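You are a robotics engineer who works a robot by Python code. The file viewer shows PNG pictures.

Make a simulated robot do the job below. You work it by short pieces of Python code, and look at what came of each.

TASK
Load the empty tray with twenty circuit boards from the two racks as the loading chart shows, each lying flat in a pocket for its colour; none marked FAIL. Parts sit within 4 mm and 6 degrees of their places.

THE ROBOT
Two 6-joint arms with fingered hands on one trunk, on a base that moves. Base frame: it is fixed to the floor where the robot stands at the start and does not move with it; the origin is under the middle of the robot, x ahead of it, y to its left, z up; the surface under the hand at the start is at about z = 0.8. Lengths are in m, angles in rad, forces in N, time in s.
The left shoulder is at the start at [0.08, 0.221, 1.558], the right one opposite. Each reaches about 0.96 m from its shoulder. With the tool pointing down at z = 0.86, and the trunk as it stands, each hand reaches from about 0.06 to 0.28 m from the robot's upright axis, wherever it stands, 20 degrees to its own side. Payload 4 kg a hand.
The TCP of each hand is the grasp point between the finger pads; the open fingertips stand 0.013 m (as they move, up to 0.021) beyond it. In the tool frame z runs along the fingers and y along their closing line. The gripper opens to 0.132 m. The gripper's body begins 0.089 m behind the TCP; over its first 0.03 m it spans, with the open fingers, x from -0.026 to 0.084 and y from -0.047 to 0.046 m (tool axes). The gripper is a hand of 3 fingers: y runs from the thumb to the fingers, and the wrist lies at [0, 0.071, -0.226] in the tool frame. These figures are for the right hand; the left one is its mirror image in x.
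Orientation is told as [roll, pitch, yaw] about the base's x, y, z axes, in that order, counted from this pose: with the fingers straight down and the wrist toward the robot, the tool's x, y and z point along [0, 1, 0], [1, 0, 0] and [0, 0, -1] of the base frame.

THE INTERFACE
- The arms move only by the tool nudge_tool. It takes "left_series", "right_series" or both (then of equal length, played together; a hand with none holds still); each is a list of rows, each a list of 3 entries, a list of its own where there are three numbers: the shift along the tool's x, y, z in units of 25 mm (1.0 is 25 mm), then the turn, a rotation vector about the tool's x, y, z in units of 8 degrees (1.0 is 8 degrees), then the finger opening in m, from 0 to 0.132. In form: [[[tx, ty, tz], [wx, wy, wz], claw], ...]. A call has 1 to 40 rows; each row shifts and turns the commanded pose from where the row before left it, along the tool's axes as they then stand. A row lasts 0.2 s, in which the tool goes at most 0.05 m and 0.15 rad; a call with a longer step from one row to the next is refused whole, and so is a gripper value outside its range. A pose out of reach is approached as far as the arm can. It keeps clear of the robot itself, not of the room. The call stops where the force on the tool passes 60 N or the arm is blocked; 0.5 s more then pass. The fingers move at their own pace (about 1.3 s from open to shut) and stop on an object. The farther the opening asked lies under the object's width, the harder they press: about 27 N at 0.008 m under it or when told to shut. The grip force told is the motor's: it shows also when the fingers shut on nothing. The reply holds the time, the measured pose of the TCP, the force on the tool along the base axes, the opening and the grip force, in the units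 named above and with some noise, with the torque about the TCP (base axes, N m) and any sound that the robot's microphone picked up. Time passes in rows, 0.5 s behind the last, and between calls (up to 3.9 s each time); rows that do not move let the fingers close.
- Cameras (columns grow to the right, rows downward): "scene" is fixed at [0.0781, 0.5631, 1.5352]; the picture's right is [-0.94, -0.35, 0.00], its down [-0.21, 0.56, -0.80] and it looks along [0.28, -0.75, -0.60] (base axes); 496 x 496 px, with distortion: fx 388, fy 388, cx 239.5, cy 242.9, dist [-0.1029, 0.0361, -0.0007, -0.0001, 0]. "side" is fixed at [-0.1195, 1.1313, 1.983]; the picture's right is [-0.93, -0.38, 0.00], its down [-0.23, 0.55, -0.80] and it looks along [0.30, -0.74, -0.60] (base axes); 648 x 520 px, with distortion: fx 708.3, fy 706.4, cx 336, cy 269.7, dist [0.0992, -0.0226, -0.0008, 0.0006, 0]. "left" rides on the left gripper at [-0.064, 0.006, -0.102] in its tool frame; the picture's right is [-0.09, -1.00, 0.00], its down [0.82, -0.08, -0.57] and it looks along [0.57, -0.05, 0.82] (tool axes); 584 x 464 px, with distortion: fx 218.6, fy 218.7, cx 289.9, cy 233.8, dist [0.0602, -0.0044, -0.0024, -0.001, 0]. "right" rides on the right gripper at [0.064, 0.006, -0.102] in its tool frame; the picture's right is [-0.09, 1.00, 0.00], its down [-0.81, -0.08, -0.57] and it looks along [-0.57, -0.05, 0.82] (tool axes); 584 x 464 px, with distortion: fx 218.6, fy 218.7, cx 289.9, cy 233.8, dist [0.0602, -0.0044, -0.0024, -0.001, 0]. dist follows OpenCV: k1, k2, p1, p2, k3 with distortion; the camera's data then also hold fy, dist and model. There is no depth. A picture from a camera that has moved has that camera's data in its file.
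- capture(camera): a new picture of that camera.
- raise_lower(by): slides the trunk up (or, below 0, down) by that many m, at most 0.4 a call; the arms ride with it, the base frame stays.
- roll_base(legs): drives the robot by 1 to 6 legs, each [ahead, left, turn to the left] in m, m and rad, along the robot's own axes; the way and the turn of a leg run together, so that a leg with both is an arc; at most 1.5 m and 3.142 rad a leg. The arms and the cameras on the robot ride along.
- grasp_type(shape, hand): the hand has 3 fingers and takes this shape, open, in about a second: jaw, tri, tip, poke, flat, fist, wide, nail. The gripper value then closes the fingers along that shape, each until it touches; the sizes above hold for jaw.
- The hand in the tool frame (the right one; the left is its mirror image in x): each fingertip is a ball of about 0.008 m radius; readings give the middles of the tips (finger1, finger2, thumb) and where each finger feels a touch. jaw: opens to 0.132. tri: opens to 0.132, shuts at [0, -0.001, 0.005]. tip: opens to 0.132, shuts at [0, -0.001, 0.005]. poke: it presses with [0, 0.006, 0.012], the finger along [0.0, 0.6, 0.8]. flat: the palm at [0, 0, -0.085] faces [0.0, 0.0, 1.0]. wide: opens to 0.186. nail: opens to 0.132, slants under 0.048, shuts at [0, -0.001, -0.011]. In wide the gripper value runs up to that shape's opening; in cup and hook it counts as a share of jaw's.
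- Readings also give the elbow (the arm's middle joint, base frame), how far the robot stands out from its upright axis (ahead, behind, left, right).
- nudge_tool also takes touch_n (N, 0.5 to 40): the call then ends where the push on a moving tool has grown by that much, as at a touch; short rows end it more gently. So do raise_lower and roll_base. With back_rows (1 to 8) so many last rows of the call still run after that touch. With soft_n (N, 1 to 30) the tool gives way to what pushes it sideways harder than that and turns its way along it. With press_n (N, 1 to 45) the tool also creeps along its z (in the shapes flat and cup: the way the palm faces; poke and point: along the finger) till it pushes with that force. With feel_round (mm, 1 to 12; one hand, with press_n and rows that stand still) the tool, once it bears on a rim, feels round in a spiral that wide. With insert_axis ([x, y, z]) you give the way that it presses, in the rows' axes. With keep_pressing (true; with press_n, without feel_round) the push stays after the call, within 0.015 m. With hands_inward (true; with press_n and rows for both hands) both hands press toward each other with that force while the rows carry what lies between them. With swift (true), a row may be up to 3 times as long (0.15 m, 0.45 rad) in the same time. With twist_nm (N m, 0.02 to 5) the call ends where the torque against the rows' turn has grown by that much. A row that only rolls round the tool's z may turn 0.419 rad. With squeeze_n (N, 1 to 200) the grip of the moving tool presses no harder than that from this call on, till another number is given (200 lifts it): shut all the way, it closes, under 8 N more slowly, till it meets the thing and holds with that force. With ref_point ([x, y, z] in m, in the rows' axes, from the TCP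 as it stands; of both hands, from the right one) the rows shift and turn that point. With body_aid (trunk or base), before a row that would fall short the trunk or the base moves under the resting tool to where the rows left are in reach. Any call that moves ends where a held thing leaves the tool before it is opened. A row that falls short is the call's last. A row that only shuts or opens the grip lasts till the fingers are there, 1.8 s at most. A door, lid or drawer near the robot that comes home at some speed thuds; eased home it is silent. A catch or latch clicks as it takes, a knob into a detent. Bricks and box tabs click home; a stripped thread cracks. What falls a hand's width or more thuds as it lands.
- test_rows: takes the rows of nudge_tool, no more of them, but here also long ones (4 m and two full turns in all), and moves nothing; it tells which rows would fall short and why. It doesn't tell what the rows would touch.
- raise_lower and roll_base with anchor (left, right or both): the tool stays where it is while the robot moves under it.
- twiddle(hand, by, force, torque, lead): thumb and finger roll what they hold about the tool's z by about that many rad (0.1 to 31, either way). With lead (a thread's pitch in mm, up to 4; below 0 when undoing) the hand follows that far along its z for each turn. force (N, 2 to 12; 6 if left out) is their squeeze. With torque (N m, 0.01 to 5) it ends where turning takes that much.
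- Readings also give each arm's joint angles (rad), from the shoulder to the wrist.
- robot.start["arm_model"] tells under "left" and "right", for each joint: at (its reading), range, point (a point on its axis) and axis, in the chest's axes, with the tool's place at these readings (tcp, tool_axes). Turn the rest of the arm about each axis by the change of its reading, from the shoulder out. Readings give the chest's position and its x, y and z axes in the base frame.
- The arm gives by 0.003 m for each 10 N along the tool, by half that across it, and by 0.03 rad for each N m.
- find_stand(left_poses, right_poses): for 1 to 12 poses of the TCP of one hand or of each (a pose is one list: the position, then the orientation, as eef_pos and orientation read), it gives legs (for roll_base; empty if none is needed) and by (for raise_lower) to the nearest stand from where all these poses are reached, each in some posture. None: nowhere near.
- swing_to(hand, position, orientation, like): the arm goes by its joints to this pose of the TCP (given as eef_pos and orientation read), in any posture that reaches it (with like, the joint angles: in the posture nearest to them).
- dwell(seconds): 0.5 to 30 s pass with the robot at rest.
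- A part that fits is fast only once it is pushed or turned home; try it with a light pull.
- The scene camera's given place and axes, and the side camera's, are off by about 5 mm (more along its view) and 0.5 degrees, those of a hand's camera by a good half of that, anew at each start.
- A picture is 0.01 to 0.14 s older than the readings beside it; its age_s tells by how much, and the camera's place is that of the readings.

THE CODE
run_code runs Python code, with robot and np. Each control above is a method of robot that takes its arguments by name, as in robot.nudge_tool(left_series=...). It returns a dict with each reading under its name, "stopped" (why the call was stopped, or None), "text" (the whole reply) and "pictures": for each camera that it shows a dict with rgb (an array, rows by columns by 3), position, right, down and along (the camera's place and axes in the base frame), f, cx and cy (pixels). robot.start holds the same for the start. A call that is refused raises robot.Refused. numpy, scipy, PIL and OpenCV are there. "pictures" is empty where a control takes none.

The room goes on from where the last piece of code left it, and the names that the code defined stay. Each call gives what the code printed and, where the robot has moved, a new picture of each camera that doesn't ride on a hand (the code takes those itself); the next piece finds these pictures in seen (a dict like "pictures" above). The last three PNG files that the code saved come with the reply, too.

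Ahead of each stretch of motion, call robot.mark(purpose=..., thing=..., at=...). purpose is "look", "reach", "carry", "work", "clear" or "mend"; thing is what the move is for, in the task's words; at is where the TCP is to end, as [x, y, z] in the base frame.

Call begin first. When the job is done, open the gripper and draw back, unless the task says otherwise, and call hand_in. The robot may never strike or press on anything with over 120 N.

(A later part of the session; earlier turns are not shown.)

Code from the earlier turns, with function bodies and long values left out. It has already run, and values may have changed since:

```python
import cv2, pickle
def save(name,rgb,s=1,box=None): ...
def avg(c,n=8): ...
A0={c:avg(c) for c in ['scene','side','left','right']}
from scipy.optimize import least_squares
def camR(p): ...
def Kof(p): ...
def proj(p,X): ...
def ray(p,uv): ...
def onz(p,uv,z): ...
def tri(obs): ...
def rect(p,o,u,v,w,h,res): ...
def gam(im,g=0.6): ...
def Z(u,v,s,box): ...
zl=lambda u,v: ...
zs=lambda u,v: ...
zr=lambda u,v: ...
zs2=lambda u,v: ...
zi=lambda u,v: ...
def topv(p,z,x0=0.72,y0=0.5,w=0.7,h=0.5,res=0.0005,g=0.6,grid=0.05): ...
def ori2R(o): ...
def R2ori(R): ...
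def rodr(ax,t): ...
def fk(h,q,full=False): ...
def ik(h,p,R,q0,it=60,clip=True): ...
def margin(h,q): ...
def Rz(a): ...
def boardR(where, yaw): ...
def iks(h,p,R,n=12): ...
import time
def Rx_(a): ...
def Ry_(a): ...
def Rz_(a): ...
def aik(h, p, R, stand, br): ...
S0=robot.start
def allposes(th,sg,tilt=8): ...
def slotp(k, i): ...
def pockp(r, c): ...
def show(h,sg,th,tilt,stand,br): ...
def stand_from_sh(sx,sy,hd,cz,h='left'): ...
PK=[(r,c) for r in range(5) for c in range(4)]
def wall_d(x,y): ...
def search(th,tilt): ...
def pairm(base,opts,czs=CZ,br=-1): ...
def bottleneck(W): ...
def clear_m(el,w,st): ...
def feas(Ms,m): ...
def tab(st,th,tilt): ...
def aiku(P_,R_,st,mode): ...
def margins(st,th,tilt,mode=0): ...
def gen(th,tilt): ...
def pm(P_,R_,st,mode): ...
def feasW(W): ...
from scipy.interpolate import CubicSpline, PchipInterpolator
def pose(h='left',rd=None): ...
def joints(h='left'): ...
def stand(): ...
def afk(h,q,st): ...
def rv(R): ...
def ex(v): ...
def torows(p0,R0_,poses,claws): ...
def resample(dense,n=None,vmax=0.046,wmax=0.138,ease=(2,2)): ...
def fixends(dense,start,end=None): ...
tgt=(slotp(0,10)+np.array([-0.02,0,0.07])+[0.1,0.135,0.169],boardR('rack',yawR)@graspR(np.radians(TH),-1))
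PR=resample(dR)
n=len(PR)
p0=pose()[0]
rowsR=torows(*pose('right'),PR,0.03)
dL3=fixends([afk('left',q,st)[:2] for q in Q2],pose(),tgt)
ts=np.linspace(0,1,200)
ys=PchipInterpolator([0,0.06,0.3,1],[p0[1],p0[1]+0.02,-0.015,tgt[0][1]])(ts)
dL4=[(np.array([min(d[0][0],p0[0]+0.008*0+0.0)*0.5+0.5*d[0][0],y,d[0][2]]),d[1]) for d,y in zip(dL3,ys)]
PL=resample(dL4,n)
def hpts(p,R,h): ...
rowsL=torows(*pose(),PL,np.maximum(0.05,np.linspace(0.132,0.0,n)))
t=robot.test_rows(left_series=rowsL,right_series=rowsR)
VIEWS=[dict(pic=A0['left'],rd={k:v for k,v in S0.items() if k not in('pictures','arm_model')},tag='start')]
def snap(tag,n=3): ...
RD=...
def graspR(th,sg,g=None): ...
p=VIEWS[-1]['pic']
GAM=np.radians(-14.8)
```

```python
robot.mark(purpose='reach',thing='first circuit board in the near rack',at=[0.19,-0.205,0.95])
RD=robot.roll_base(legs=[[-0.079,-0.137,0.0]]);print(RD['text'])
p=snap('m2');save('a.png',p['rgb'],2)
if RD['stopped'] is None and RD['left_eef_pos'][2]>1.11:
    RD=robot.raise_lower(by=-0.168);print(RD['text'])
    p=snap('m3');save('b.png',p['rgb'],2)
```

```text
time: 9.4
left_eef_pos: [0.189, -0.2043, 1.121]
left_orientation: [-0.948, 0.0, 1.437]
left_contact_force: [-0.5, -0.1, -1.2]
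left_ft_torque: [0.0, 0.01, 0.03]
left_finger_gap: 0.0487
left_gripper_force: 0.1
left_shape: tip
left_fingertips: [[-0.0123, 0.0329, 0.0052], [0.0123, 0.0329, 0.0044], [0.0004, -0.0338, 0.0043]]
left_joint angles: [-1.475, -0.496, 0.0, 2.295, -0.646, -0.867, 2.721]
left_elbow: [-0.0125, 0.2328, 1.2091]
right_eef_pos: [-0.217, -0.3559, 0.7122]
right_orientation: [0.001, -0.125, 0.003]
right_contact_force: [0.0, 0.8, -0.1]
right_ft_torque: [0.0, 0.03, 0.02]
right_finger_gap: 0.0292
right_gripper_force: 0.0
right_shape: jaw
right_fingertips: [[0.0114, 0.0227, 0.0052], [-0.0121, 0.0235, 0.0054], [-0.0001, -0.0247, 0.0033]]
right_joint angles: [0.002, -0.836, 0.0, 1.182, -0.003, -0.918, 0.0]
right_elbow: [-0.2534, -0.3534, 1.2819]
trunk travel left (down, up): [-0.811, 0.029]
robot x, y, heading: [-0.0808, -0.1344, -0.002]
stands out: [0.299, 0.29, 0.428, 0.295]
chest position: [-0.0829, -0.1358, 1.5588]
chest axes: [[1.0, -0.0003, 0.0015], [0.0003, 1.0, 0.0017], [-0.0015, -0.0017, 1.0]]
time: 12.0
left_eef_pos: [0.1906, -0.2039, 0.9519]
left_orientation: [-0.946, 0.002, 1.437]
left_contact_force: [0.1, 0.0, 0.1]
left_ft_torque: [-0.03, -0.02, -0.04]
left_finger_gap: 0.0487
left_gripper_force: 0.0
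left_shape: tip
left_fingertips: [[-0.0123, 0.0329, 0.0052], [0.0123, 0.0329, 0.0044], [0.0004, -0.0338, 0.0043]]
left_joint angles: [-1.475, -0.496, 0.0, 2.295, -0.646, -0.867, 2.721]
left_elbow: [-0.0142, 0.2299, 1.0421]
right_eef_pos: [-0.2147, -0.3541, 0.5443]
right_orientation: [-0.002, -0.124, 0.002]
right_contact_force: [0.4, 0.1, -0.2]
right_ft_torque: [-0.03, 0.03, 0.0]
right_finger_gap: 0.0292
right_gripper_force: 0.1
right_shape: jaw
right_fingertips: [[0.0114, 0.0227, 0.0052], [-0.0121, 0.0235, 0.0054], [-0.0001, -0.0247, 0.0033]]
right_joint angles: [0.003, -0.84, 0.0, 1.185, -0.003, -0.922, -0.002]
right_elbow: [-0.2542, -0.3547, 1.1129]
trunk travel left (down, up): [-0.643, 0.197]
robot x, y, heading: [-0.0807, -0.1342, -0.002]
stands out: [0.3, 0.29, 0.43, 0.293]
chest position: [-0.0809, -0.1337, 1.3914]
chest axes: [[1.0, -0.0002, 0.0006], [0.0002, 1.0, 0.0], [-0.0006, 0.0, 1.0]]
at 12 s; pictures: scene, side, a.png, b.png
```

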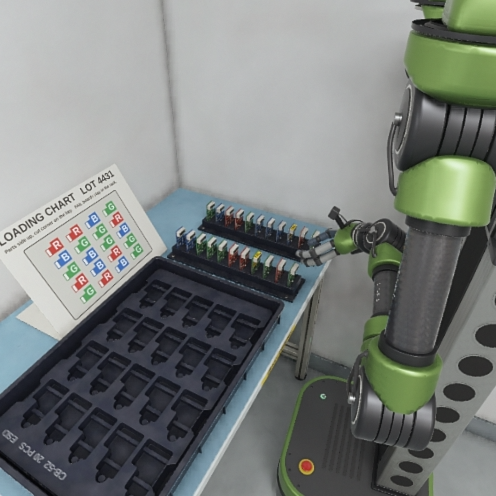

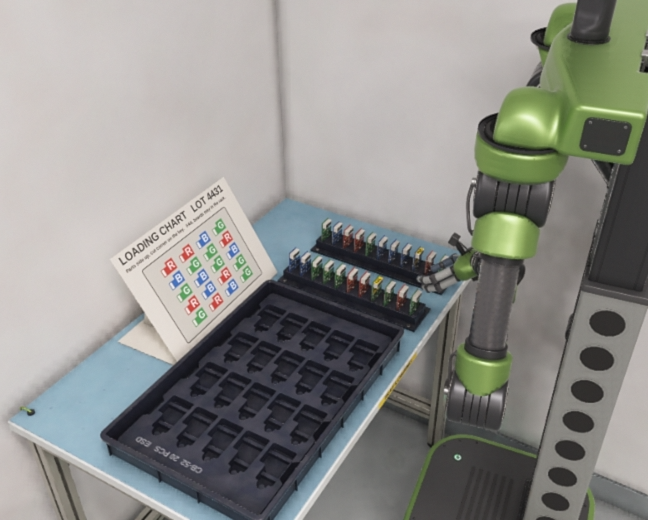

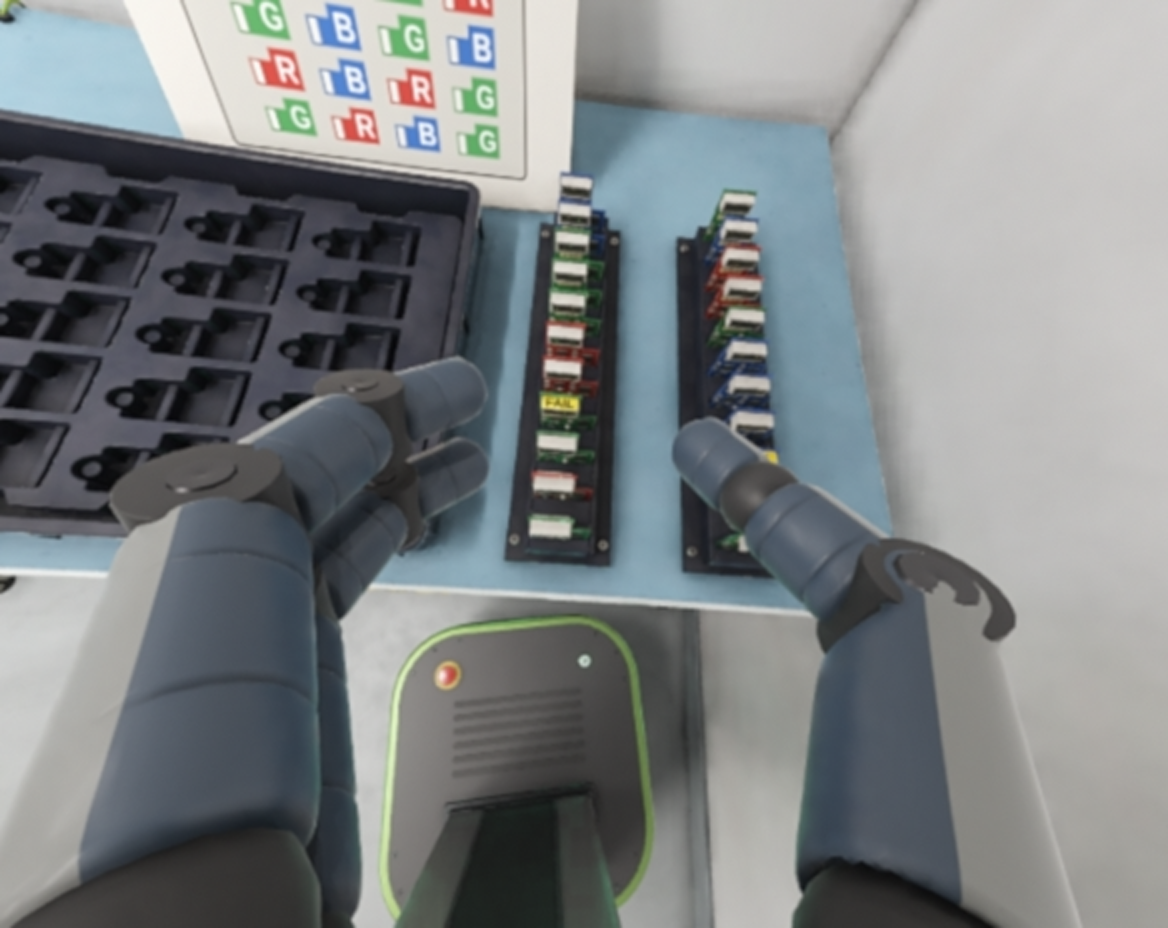

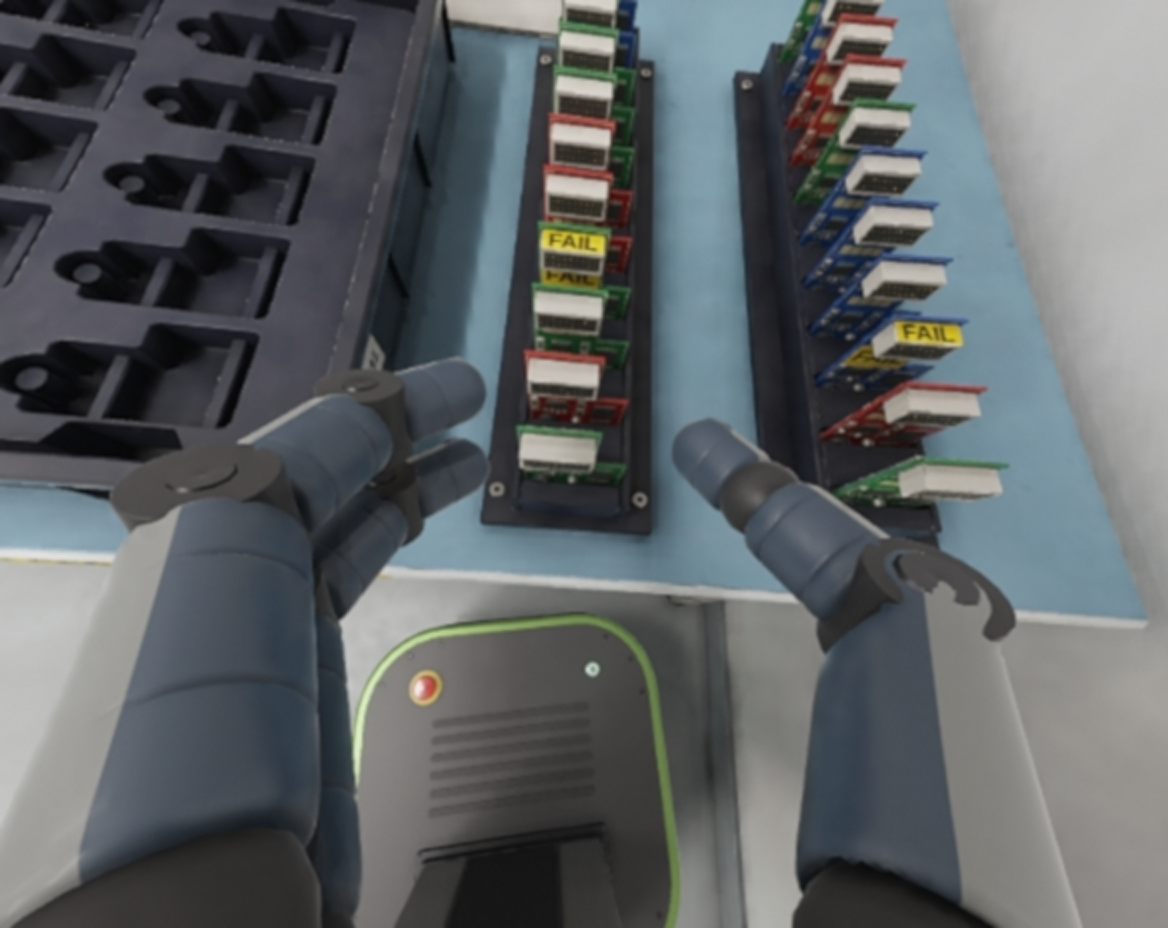

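```python
pickle.dump(VIEWS,open('views.pkl','wb'))
for v in VIEWS:
    p,R=pose('left',v['rd']);c=v['pic'];print(v['tag'],(R.T@(c['position']-p)*1000).round(1),(camR(c)@R).round(4).tolist())
c=VIEWS[-1]['pic'];p,R=pose()
im=cv2.resize(gam(c['rgb'],0.8)[150:290,170:420],None,fx=6,fy=6,interpolation=cv2.INTER_CUBIC)
for t in RD['left_fingertips']:
    X=p+R@t;d=X-c['position'];D=np.linalg.norm(d);d/=D;e1=np.cross(d,[0,0,1]);e1/=np.linalg.norm(e1);e2=np.cross(d,e1)
    a=np.linspace(0,2*np.pi,40);uv=proj(c,X+0.008*(np.cos(a)[:,None]*e1+np.sin(a)[:,None]*e2))
    for u in uv: cv2.circle(im,tuple(((u-[170,150]+.5)*6-.5).round().astype(int)),1,(255,0,0),-1)
save('a.png',im)
save('b.png',gam(c['rgb'],0.8),8,(230,130,350,280))
```

```text
start [ -65.     4.7 -101.1] [[-0.0915, -0.9958, 0.0016], [0.8149, -0.0758, -0.5747], [0.5724, -0.0512, 0.8184]]
m1 [ -63.3    6.  -102. ] [[-0.0937, -0.9956, 0.001], [0.815, -0.0773, -0.5743], [0.5718, -0.053, 0.8187]]
m2 [ -62.6    4.1 -101.8] [[-0.0932, -0.9956, 0.0034], [0.8139, -0.0781, -0.5758], [0.5735, -0.0509, 0.8176]]
m3 [ -65.1    5.  -102.6] [[-0.0935, -0.9956, 0.0004], [0.815, -0.0767, -0.5744], [0.5719, -0.0534, 0.8186]]
at 12 s; pictures: a.png, b.png
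```

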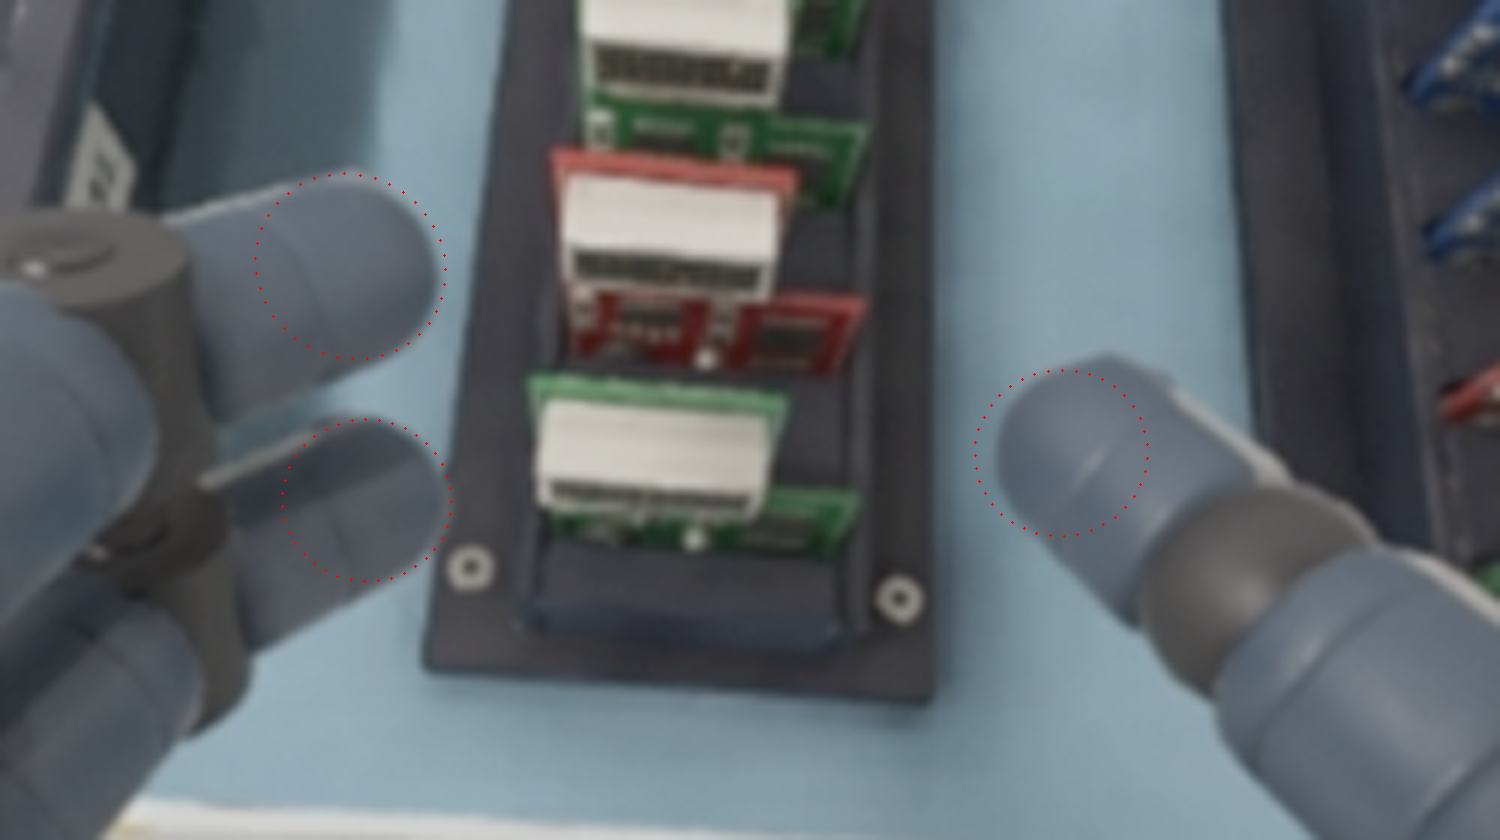

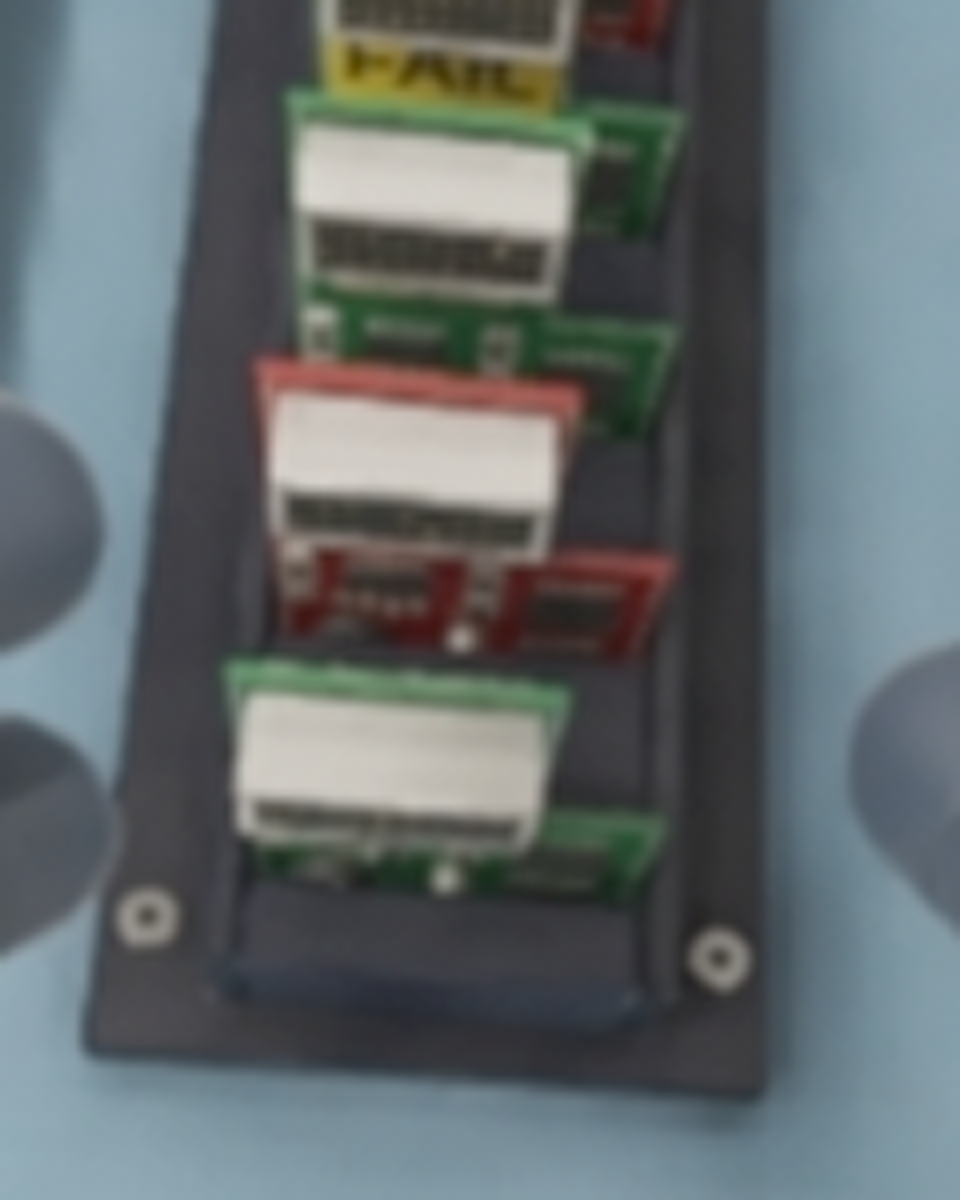

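```python
from scipy.ndimage import map_coordinates, gaussian_filter
A1={c:avg(c) for c in ['scene','side']}
def corr(p,d):
    q=dict(p);M=camR(p);q['position']=p['position']+M.T@d[:3];M2=ex(d[3:6]).T@M
    q['right'],q['down'],q['along']=M2;return q
IM={'L0':('left',A0['left']),'m1':('left',VIEWS[1]['pic']),'m2':('left',VIEWS[2]['pic']),'m3':('left',VIEWS[3]['pic']),'R0':('right',A0['right']),'scene':('scene',A1['scene']),'side':('side',A1['side'])}
def h2(u,v): return np.array([(u+.5)/2-.5,(v+.5)/2-.5])
man={'s0':{'m1':h2(664,287),'m2':h2(545,233),'m3':h2(545,60),'R0':zr(1087,143),'scene':zs2(92,463),'side':zi(87,483)},
's1':{'m2':h2(614,240),'m3':h2(646,73)},
's2':{'m1':h2(666,618),'m2':h2(514,539),'m3':h2(496,489),'scene':zs2(882,750),'side':zi(832,759)},
's3':{'m2':h2(603,545),'m3':h2(640,499)},
's4':{'m1':h2(805,299),'m2':h2(683,247),'m3':h2(746,84),'R0':zr(1075,858),'scene':zs2(303,266),'side':zi(284,296)},
's6':{'m2':h2(692,552),'scene':zs2(1040,497),'side':zi(996,533)}}
def gray(p): return p['rgb'].astype(float).mean(2)
def blob(p,uv,rad):
    g=gray(p);uv=np.array(uv,float)
    for it in range(5):
        a=np.arange(-rad,rad+.01,0.25);U,V=np.meshgrid(a,a);m=U**2+V**2<=rad**2
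        I=map_coordinates(g,[uv[1]+V,uv[0]+U],order=1);bg=np.percentile(I[m],25);w=np.clip(I-bg-0.25*(I[m].max()-bg),0,None)*m
        uv+=[(w*U).sum()/w.sum(),(w*V).sum()/w.sum()]
    return uv
PT={}
for k,o in man.items():
    X,_=tri([(IM[n][1],uv) for n,uv in o.items()]);PT[k]={}
    for n,uv in o.items():
        p=IM[n][1];rad=max(2.0,0.0052*p['f']/((X-p['position'])@p['along']));b=blob(p,uv,rad)
        PT[k][n]=b if np.linalg.norm(b-uv)<1 else uv
    print(k,*tri([(IM[n][1],uv) for n,uv in PT[k].items() if n[0]=='m' or k=='s6']))
# chart plane
cc=[tri([(IM['m1'][1],h2(*a)),(IM['side'][1],Z(*b,6,(100,180)))]) for a,b in [((366,207),(530,980)),((648,233),(975,565)),((378,33),(432,635))]]
print(cc)
c0,c1,c2=[c[0] for c in cc];cu=(c1-c0)/np.linalg.norm(c1-c0);cv_=c2-c0-cu*((c2-c0)@cu);cv_/=np.linalg.norm(cv_)
co=c0-0.03*cu+0.30*cv_
ims=[rect(IM[n][1],co,cu,-cv_,0.36,0.33,0.001) for n in ['L0','m1','m2','R0','scene','side']]
save('a.png',np.vstack([np.hstack(ims[:3]),np.hstack(ims[3:])]),1.3)
```

```text
s0 [ 0.584 -0.216  0.816] [array([0.2, 0.1]), array([ 0.3, -0.4]), array([-0.8,  0.5])]
s1 [ 0.568 -0.299  0.82 ] [array([0.2, 0. ]), array([-0.2, -0.1])]
s2 [ 0.218 -0.167  0.815] [array([ 0.5, -0.3]), array([ 0. , -0.9]), array([-0.8,  1.8])]
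s3 [ 0.204 -0.249  0.836] [array([-0.3, -0.2]), array([0.5, 0.4])]
s4 [ 0.559 -0.382  0.818] [array([0.1, 0.2]), array([ 0.3, -0.3]), array([-0.6,  0.2])]
s6 [ 0.196 -0.335  0.82 ] [array([-0.2, -1.3]), array([ 1.3, -1.2]), array([-0.5,  1.5])]
[(array([0.672, 0.111, 0.841]), [array([-0. , -1.9]), array([0.8, 1.2])]), (array([ 0.637, -0.199,  0.843]), [array([ 0.2, -0.4]), array([0.2, 0.3])]), (array([0.733, 0.059, 0.957]), [array([ 0.2, -2.8]), array([0.5, 1.4])])]
at 12 s; pictures: a.png
```

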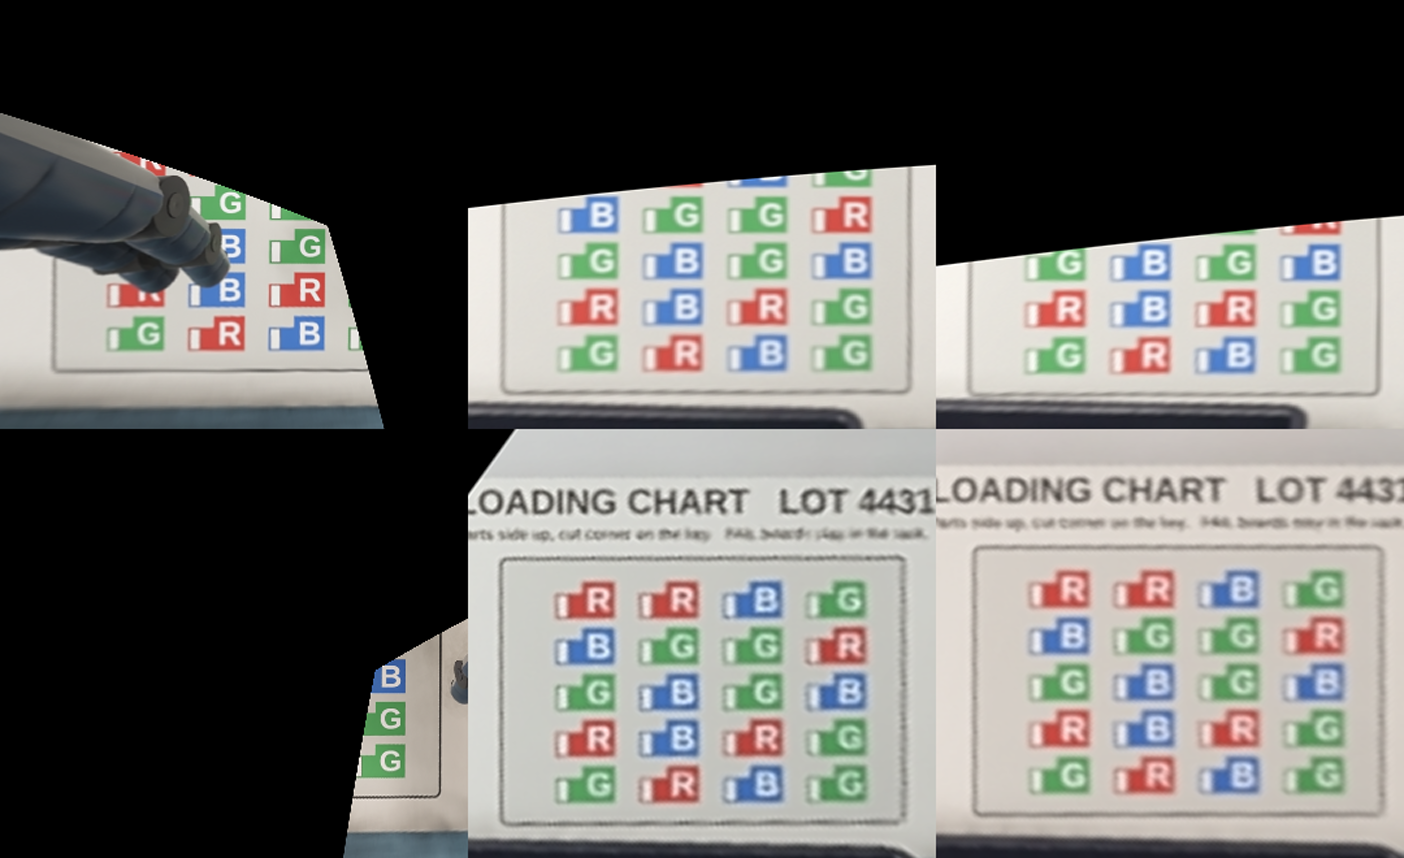

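```python
def polymask(polys,shape=(464,584),dil=5):
    m=np.zeros(shape,np.uint8)
    for P_ in polys: cv2.fillPoly(m,[(np.array(P_)/2).astype(np.int32)],1)
    return cv2.dilate(m,np.ones((2*dil+1,2*dil+1),np.uint8))>0
M132=polymask([[(0,928),(0,720),(25,510),(150,380),(260,335),(310,355),(335,450),(305,620),(350,928)],[(795,928),(820,445),(870,425),(960,550),(1050,610),(1095,928)]])
M49=polymask([[(0,928),(0,830),(110,490),(235,440),(315,375),(460,355),(490,390),(490,480),(345,620),(360,928)],[(795,928),(818,615),(672,460),(700,415),(900,535),(1015,610),(1080,928)]])
MASK={'L0':M132,'R0':M132[:,::-1],'m1':M49,'m2':M49,'m3':M49}
def segs2pts(segs,step):
    Pp=[];T=[];I=[]
    for j,(a,b) in enumerate(segs):
        a=np.array(a,float);b=np.array(b,float)
        for f in (np.arange(step[j])+.5)/step[j]: Pp.append(a+(b-a)*f);T.append((b-a)/np.linalg.norm(b-a));I.append(j)
    return np.array(Pp),np.array(T),np.array(I)
# pocket outline, counter-clockwise seen from above; local (s,a), origin: middle of narrow part's end wall
def pocket_local(P):
    w,W,Lp,ls=P['pk'];e=0.004
    sg=[((-w/2,-e),(-w/2,-Lp+e)),((-w/2+e,-Lp),(-w/2+W-e,-Lp)),((-w/2+W,-Lp+e),(-w/2+W,-ls-e)),((-w/2+W-e,-ls),(w/2+e,-ls)),((w/2,-ls+e),(w/2,-e)),((w/2-e,0),(0.013,0)),((-0.013,0),(-w/2+e,0))]
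    return segs2pts(sg,[8,6,4,2,4,1,1])
def trayT(P): x,y,z,yw=P['tray'];return np.array([x,y,z]),Rz(yw)
def pock_o(P,r,c): o,R=trayT(P);return o+R@np.array([(2-r)*P['pitch'][0],(1.5-c)*P['pitch'][1],0])
def m_tray(P):
    l,t,I=pocket_local(P);o,R=trayT(P);l3=np.c_[l,np.zeros(len(l))]@R.T;t3=np.c_[t,np.zeros(len(t))]@R.T
    return np.concatenate([pock_o(P,r,c)+l3 for r,c in PK]),np.tile(t3,(20,1)),np.tile(R[:,2],(20*len(l),1))
def m_chart(P):
    o=P['chart'][:3];R=ex(P['chart'][3:])@CR;px,py,w,h,hn=P['icon'];e=0.002
    l,t,I=segs2pts([((-w-0.008,0),(-e,0)),((0,e),(0,h-e)),((-e,h),(-w+e,h)),((-w,h-e),(-w,hn+e))],[4,4,3,1])
    X=np.concatenate([np.c_[l+[(c-3)*px,(4-r)*py],np.zeros(len(l))] for r,c in PK])
    return o+X@R.T,np.tile(np.c_[t,np.zeros(len(t))]@R.T,(20,1)),np.tile(R[:,2],(len(X),1))
CR=np.c_[cu,cv_,np.cross(cu,cv_)]
PAR=dict(left=np.zeros(6),right=np.zeros(6),scene=np.zeros(6),side=np.zeros(6),tray=np.array([0.4365,0.199,0.838,np.radians(-7.5)]),pitch=np.array([0.0655,0.1185]),pk=np.array([0.041,0.056,0.088,0.041]),
 chart=np.r_[co+cu*0.310-cv_*0.283,0,0,0],icon=np.array([0.0645,0.0355,0.025,0.027,0.019]))
SIG=dict(left=[.003]*3+[.005]*3,right=[.003]*3+[.005]*3,scene=[.005,.005,.01]+[.009]*3,side=[.005,.005,.015]+[.009]*3)
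for n in IM:
    if IM[n][0] in('left','right'): PAR['v_'+n]=np.zeros(6);SIG['v_'+n]=[.0007]*3+[.0015]*3
def cam(P,n):
    c,p=IM[n];d=P[c]+P.get('v_'+n,0);return corr(p,d)
def chan(p,kind):
    f=p['rgb'].astype(float)
    if kind=='gray': return np.log(f.mean(2)+8)
    if kind=='min': return f.min(2)/100
def measure(p,X,T,N,kind,rng_,mask=None,thr=0.05,sign=1):
    # inside is on the left of the tangent seen from N; outside is brighter for sign=1
    g=gaussian_filter(chan(p,kind),0.5);uv=proj(p,X);uo=proj(p,X+1e-4*np.cross(T,N))-uv;ut=proj(p,X+1e-4*T)-uv
    ut/=np.linalg.norm(ut,axis=1,keepdims=True)+1e-12;nn=np.c_[-ut[:,1],ut[:,0]];nn*=np.sign((nn*uo).sum(1))[:,None]
    H,W_=g.shape;ok=(uv[:,0]>6)&(uv[:,0]<W_-7)&(uv[:,1]>6)&(uv[:,1]<H-7)
    if mask is not None: ok&=~mask[np.clip(uv[:,1],0,H-1).astype(int),np.clip(uv[:,0],0,W_-1).astype(int)]
    s=np.arange(-rng_-0.5,rng_+0.51,0.125);S=uv[:,None]+s[None,:,None]*nn[:,None]
    I=np.mean([map_coordinates(g,[S[...,1]+k*ut[:,None,1],S[...,0]+k*ut[:,None,0]],order=3,mode='nearest') for k in(-.7,0,.7)],0)
    if kind=='gray': I0=np.exp(I);D=sign*(I0[:,8:]-I0[:,:-8])/I0.mean(1,keepdims=True)
    else: D=sign*(I[:,8:]-I[:,:-8])
    j=D.argmax(1);ok&=(j>0)&(j<D.shape[1]-1)&(D.max(1)>thr)
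    off=s[4:-4][j];idx=np.where(ok)[0]
    return idx,(uv+off[:,None]*nn)[idx],nn[idx]
MODELS={'tray':(m_tray,'gray',0.06),'chart':(m_chart,'min',0.15)}
def overlay(P,n,s=2,box=None,g=0.7,models=None,E=None):
    p=cam(P,n);box=box or (0,0,p['rgb'].shape[1],p['rgb'].shape[0])
    im=cv2.resize(gam(p['rgb'],g)[box[1]:box[3],box[0]:box[2]],None,fx=s,fy=s,interpolation=cv2.INTER_CUBIC)
    for k in models or MODELS:
        for u in proj(p,MODELS[k][0](P)[0]):
            if u[0]>-100 and np.abs(u).max()<2000: cv2.circle(im,tuple(((u-box[:2]+.5)*s-.5).round().astype(int)),1,(255,255,0) if k!='chart' else (0,0,0),-1)
    return im
save('a.png',overlay(PAR,'m1',2.5,(0,0,400,320)));save('b.png',overlay(PAR,'L0'));save('c.png',overlay(PAR,'scene',3,(0,180,320,496)))
```

```text
at 12 s; pictures: a.png, b.png, c.png
```

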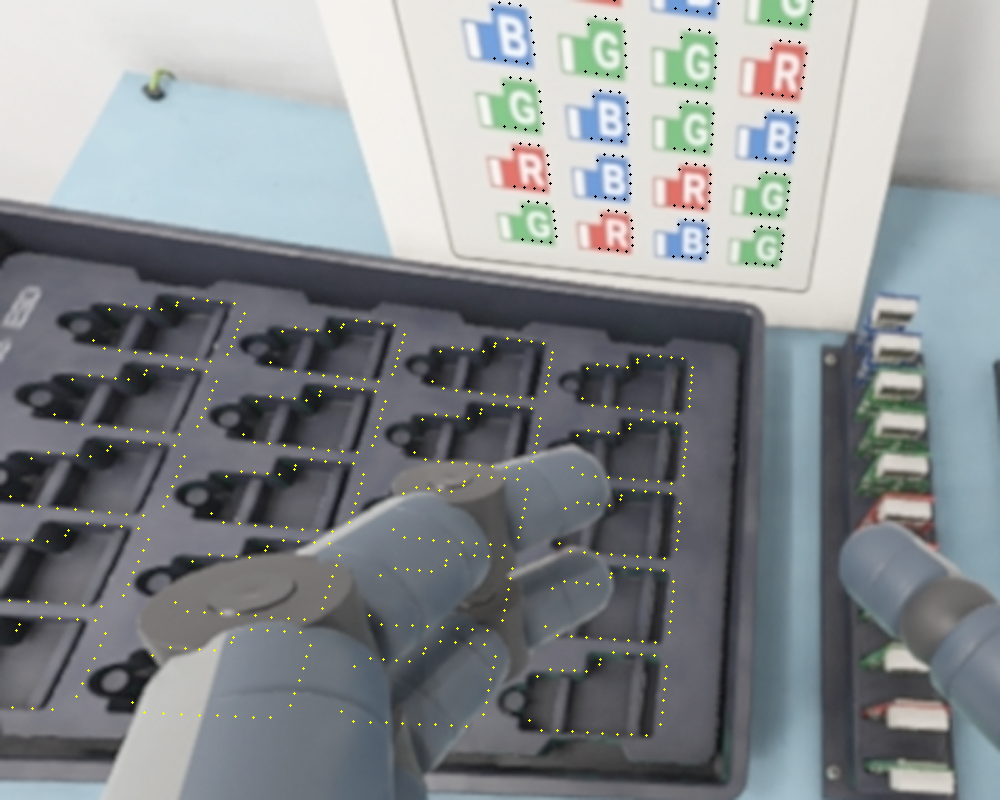

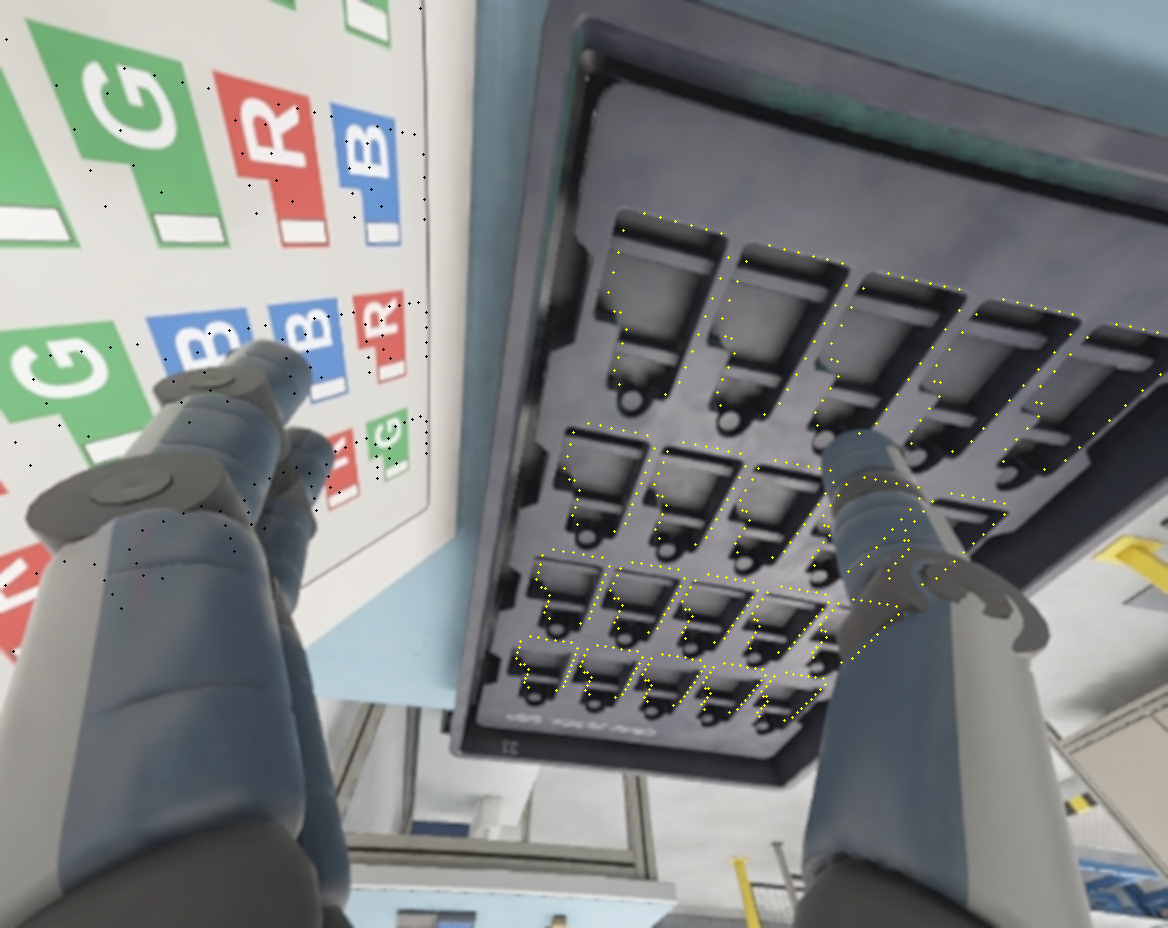

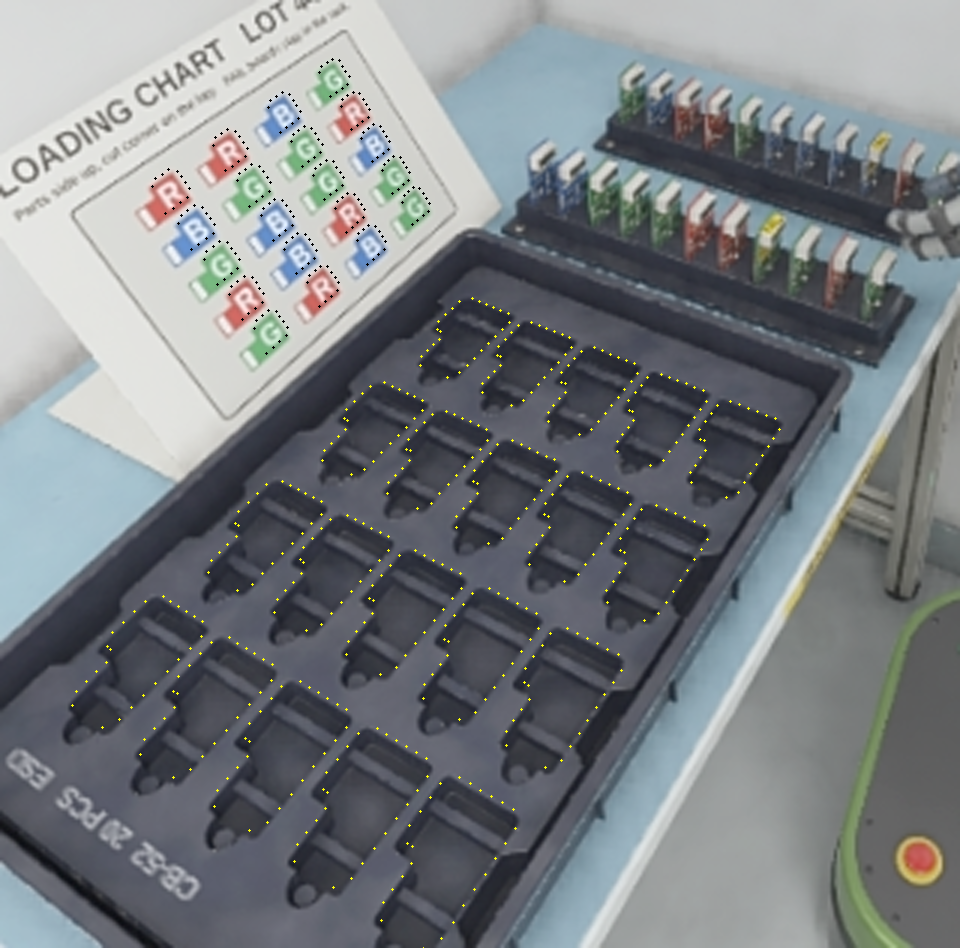

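```python
def icon_c(P,r,c): return P['chart'][:3]+ex(P['chart'][3:])@CR@np.array([(c-3)*P['icon'][0],(4-r)*P['icon'][1],0])
def pock_c(P,r,c): return pock_o(P,r,c)+trayT(P)[1]@np.array([-P['pk'][0]/2,-P['pk'][2],0])
z25=lambda u,v:Z(u,v,2.5,(0,0));z3=lambda u,v:Z(u,v,3,(0,180));z6=lambda u,v:Z(u,v,6,(100,180))
SEED=[]
for n,f,fn,d in [('L0',h2,icon_c,{(4,2):(395,118),(4,1):(403,291),(4,0):(408,408),(3,2):(308,97),(2,2):(182,62),(3,1):(337,298)}),
 ('R0',h2,icon_c,{(4,3):(733,177),(3,3):(822,181),(2,3):(955,185)}),('m1',z25,icon_c,{(4,3):(780,267),(4,0):(554,243),(1,0):(533,64),(1,3):(802,99)}),
 ('scene',z3,icon_c,{(4,3):(429,211),(4,0):(287,335),(0,0):(189,194),(0,3):(347,82)}),('side',z6,icon_c,{(4,3):(915,560),(4,0):(645,812),(0,0):(463,513),(0,3):(757,277)}),
 ('L0',zl,pock_c,{(0,3):(472,193),(1,3):(778,270),(2,3):(1072,338),(0,2):(277,708),(1,2):(507,752)}),('L0',h2,pock_c,{(0,1):(603,567),(0,0):(567,655)}),
 ('scene',zs,pock_c,{(0,3):(688,178),(4,3):(1044,325),(0,0):(277,597),(4,0):(692,857)}),('m1',z25,pock_c,{(0,3):(681,413),(4,3):(646,736),(0,0):(204,363),(1,1):(353,452)}),
 ('side',h2,pock_c,{(0,3):(565,620),(4,3):(760,700),(0,0):(381,812),(4,0):(594,912)})]:
    for rc,uv in d.items(): SEED.append((n,fn,rc,f(*uv)))
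for k in PT: PAR['p_'+k]=tri([(IM[n][1],uv) for n,uv in PT[k].items()])[0]
EXTRA=[]
def solve(P,E,free=None,seed=False,verbose=True):
    keys=free or list(P);sz=[len(P[k]) for k in keys];x0=np.concatenate([P[k] for k in keys])
    def un(x):
        Q=dict(P);o=0
        for k,s in zip(keys,sz): Q[k]=x[o:o+s];o+=s
        return Q
    def parts(Q):
        C={n:cam(Q,n) for n in IM};out={};MX={k:MODELS[k][0](Q)[0] for k in set(k for _,k in E)}
        for (n,k),(idx,uv,nn,w) in E.items(): out[n,k]=(((proj(C[n],MX[k][idx])-uv)*nn).sum(1),w)
        for k in PT: out['pt',k]=(np.concatenate([proj(C[n],Q['p_'+k])-uv for n,uv in PT[k].items()]),1/0.3)
        if seed: out['seed',0]=(np.concatenate([proj(C[n],fn(Q,*rc))-uv for n,fn,rc,uv in SEED]),1.0)
        for j,f in enumerate(EXTRA): out['x',j]=f(Q,C)
        return out
    def res(x):
        Q=un(x);o=[]
        for k,(e,w) in parts(Q).items():
            s=0.5 if k[0]!='seed' else 3;o.append(np.sign(e)*s*np.sqrt(np.log1p((e/s)**2))*w)
        o+=[(Q[k]-MU.get(k,0))/np.array(SIG[k]) for k in keys if k in SIG];o.append((x-x0)*1.0)
        return np.concatenate(o)
    s=least_squares(res,x0,x_scale=0.001,method='trf',max_nfev=25,diff_step=None);Q=un(s.x)
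    sd=un(np.sqrt(np.diag(np.linalg.pinv(s.jac.T@s.jac))))
    if verbose:
        print(' '.join('%s/%s:%d,%.2f'%(k[0],k[1],len(e),np.median(np.abs(e))*1.48) for k,(e,w) in parts(Q).items()))
        for k in keys: print(k,(Q[k]*1000).round(1),'+-',(sd[k]*1000).round(1))
    return Q
MU={}
def measure_all(P,rng_,use):
    E={}
    for n,k in use:
        X,T,N=MODELS[k][0](P);idx,uv,nn=measure(cam(P,n),X,T,N,MODELS[k][1],rng_,MASK.get(n),MODELS[k][2])
        if len(idx)>3: E[n,k]=(idx,uv,nn,1/0.3*min(1,np.sqrt(40/len(idx))))
    return E
t0=time.time();PAR=solve(PAR,{},seed=True,verbose=False)
USE=[(n,'tray') for n in ['L0','m1','m2','m3','scene','side']]+[(n,'chart') for n in ['L0','R0','m1','m2','scene','side']]
for rg in (3,2,1.5): E=measure_all(PAR,rg,USE);PAR=solve(PAR,E,verbose=rg==1.5)
print(time.time()-t0)
save('a.png',overlay(PAR,'m3',4,(0,0,300,240)));save('b.png',overlay(PAR,'L0'))
```

```text
L0/tray:392,0.19 m1/tray:311,0.19 m2/tray:294,0.19 m3/tray:171,0.20 scene/tray:514,0.18 side/tray:506,0.18 L0/chart:83,0.14 R0/chart:31,0.19 m1/chart:186,0.19 m2/chart:133,0.18 scene/chart:229,0.08 side/chart:230,0.14 pt/s0:12,0.26 pt/s1:4,0.05 pt/s2:10,0.28 pt/s3:4,0.03 pt/s4:12,0.09 pt/s6:6,0.21
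left [ 2.7  0.4  3.4  5.5 -0.5  3.7] +- [1.2 0.8 1.7 1.  1.  1.7]
right [-2.9  0.1  3.  -2.4 -3.5  0.9] +- [1.4 1.7 1.2 2.5 3.6 3.6]
scene [-3.2 -4.1 -9.7 -1.8  2.6  4.6] +- [2.  2.1 2.6 1.6 1.8 1.6]
side [ 1.6 -0.8 -7.5 -3.7 -3.1  0.6] +- [2.9 2.6 4.3 1.3 1.6 1.5]
tray [ 439.4  204.7  840.1 -136.1] +- [1.2 1.4 1.6 1.7]
pitch [ 65.6 120. ] +- [0.2 0.3]
pk [40.2 56.8 90.4 38. ] +- [0.2 0.2 0.3 0.2]
chart [ 657.5 -173.   849.7    6.     2.8    3. ] +- [1.2 1.  1.7 1.3 2.4 2. ]
icon [ 66.   36.   20.5  28.5 161.5] +- [ 0.2  0.1  0.4  0.1 81. ]
v_L0 [ 0.1  0.2 -0.   0.2  0.6 -0.1] +- [0.7 0.7 0.6 1.  1.3 0.9]
v_m1 [ 0.3 -0.2 -0.5  0.4 -0.7 -0.2] +- [0.5 0.5 0.5 1.  1.  0.9]
v_m2 [ 0.3 -0.7  0.5  0.8  0.9  1.1] +- [0.5 0.5 0.5 1.  1.  0.9]
v_m3 [-0.5  0.8  0.2 -0.9 -0.8 -0.5] +- [0.5 0.5 0.5 1.  1.  1. ]
v_R0 [-0.2  0.   0.2 -0.2 -0.3  0.1] +- [0.7 0.7 0.7 1.4 1.5 1.5]
p_s0 [ 589.1 -220.6  813.2] +- [1.2 1.  1.7]
p_s1 [ 579.8 -304.8  812.1] +- [2.9 1.3 2.4]
p_s2 [ 221.7 -170.2  810.3] +- [1.1 1.1 1.9]
p_s3 [ 210.1 -255.2  812.7] +- [1.7 1.6 5.8]
p_s4 [ 565.7 -388.4  812.7] +- [1.4 1.2 1.8]
p_s6 [ 198.3 -339.9  812.6] +- [1.3 1.5 2.3]
17.490073442459106
at 12 s; pictures: a.png, b.png
```

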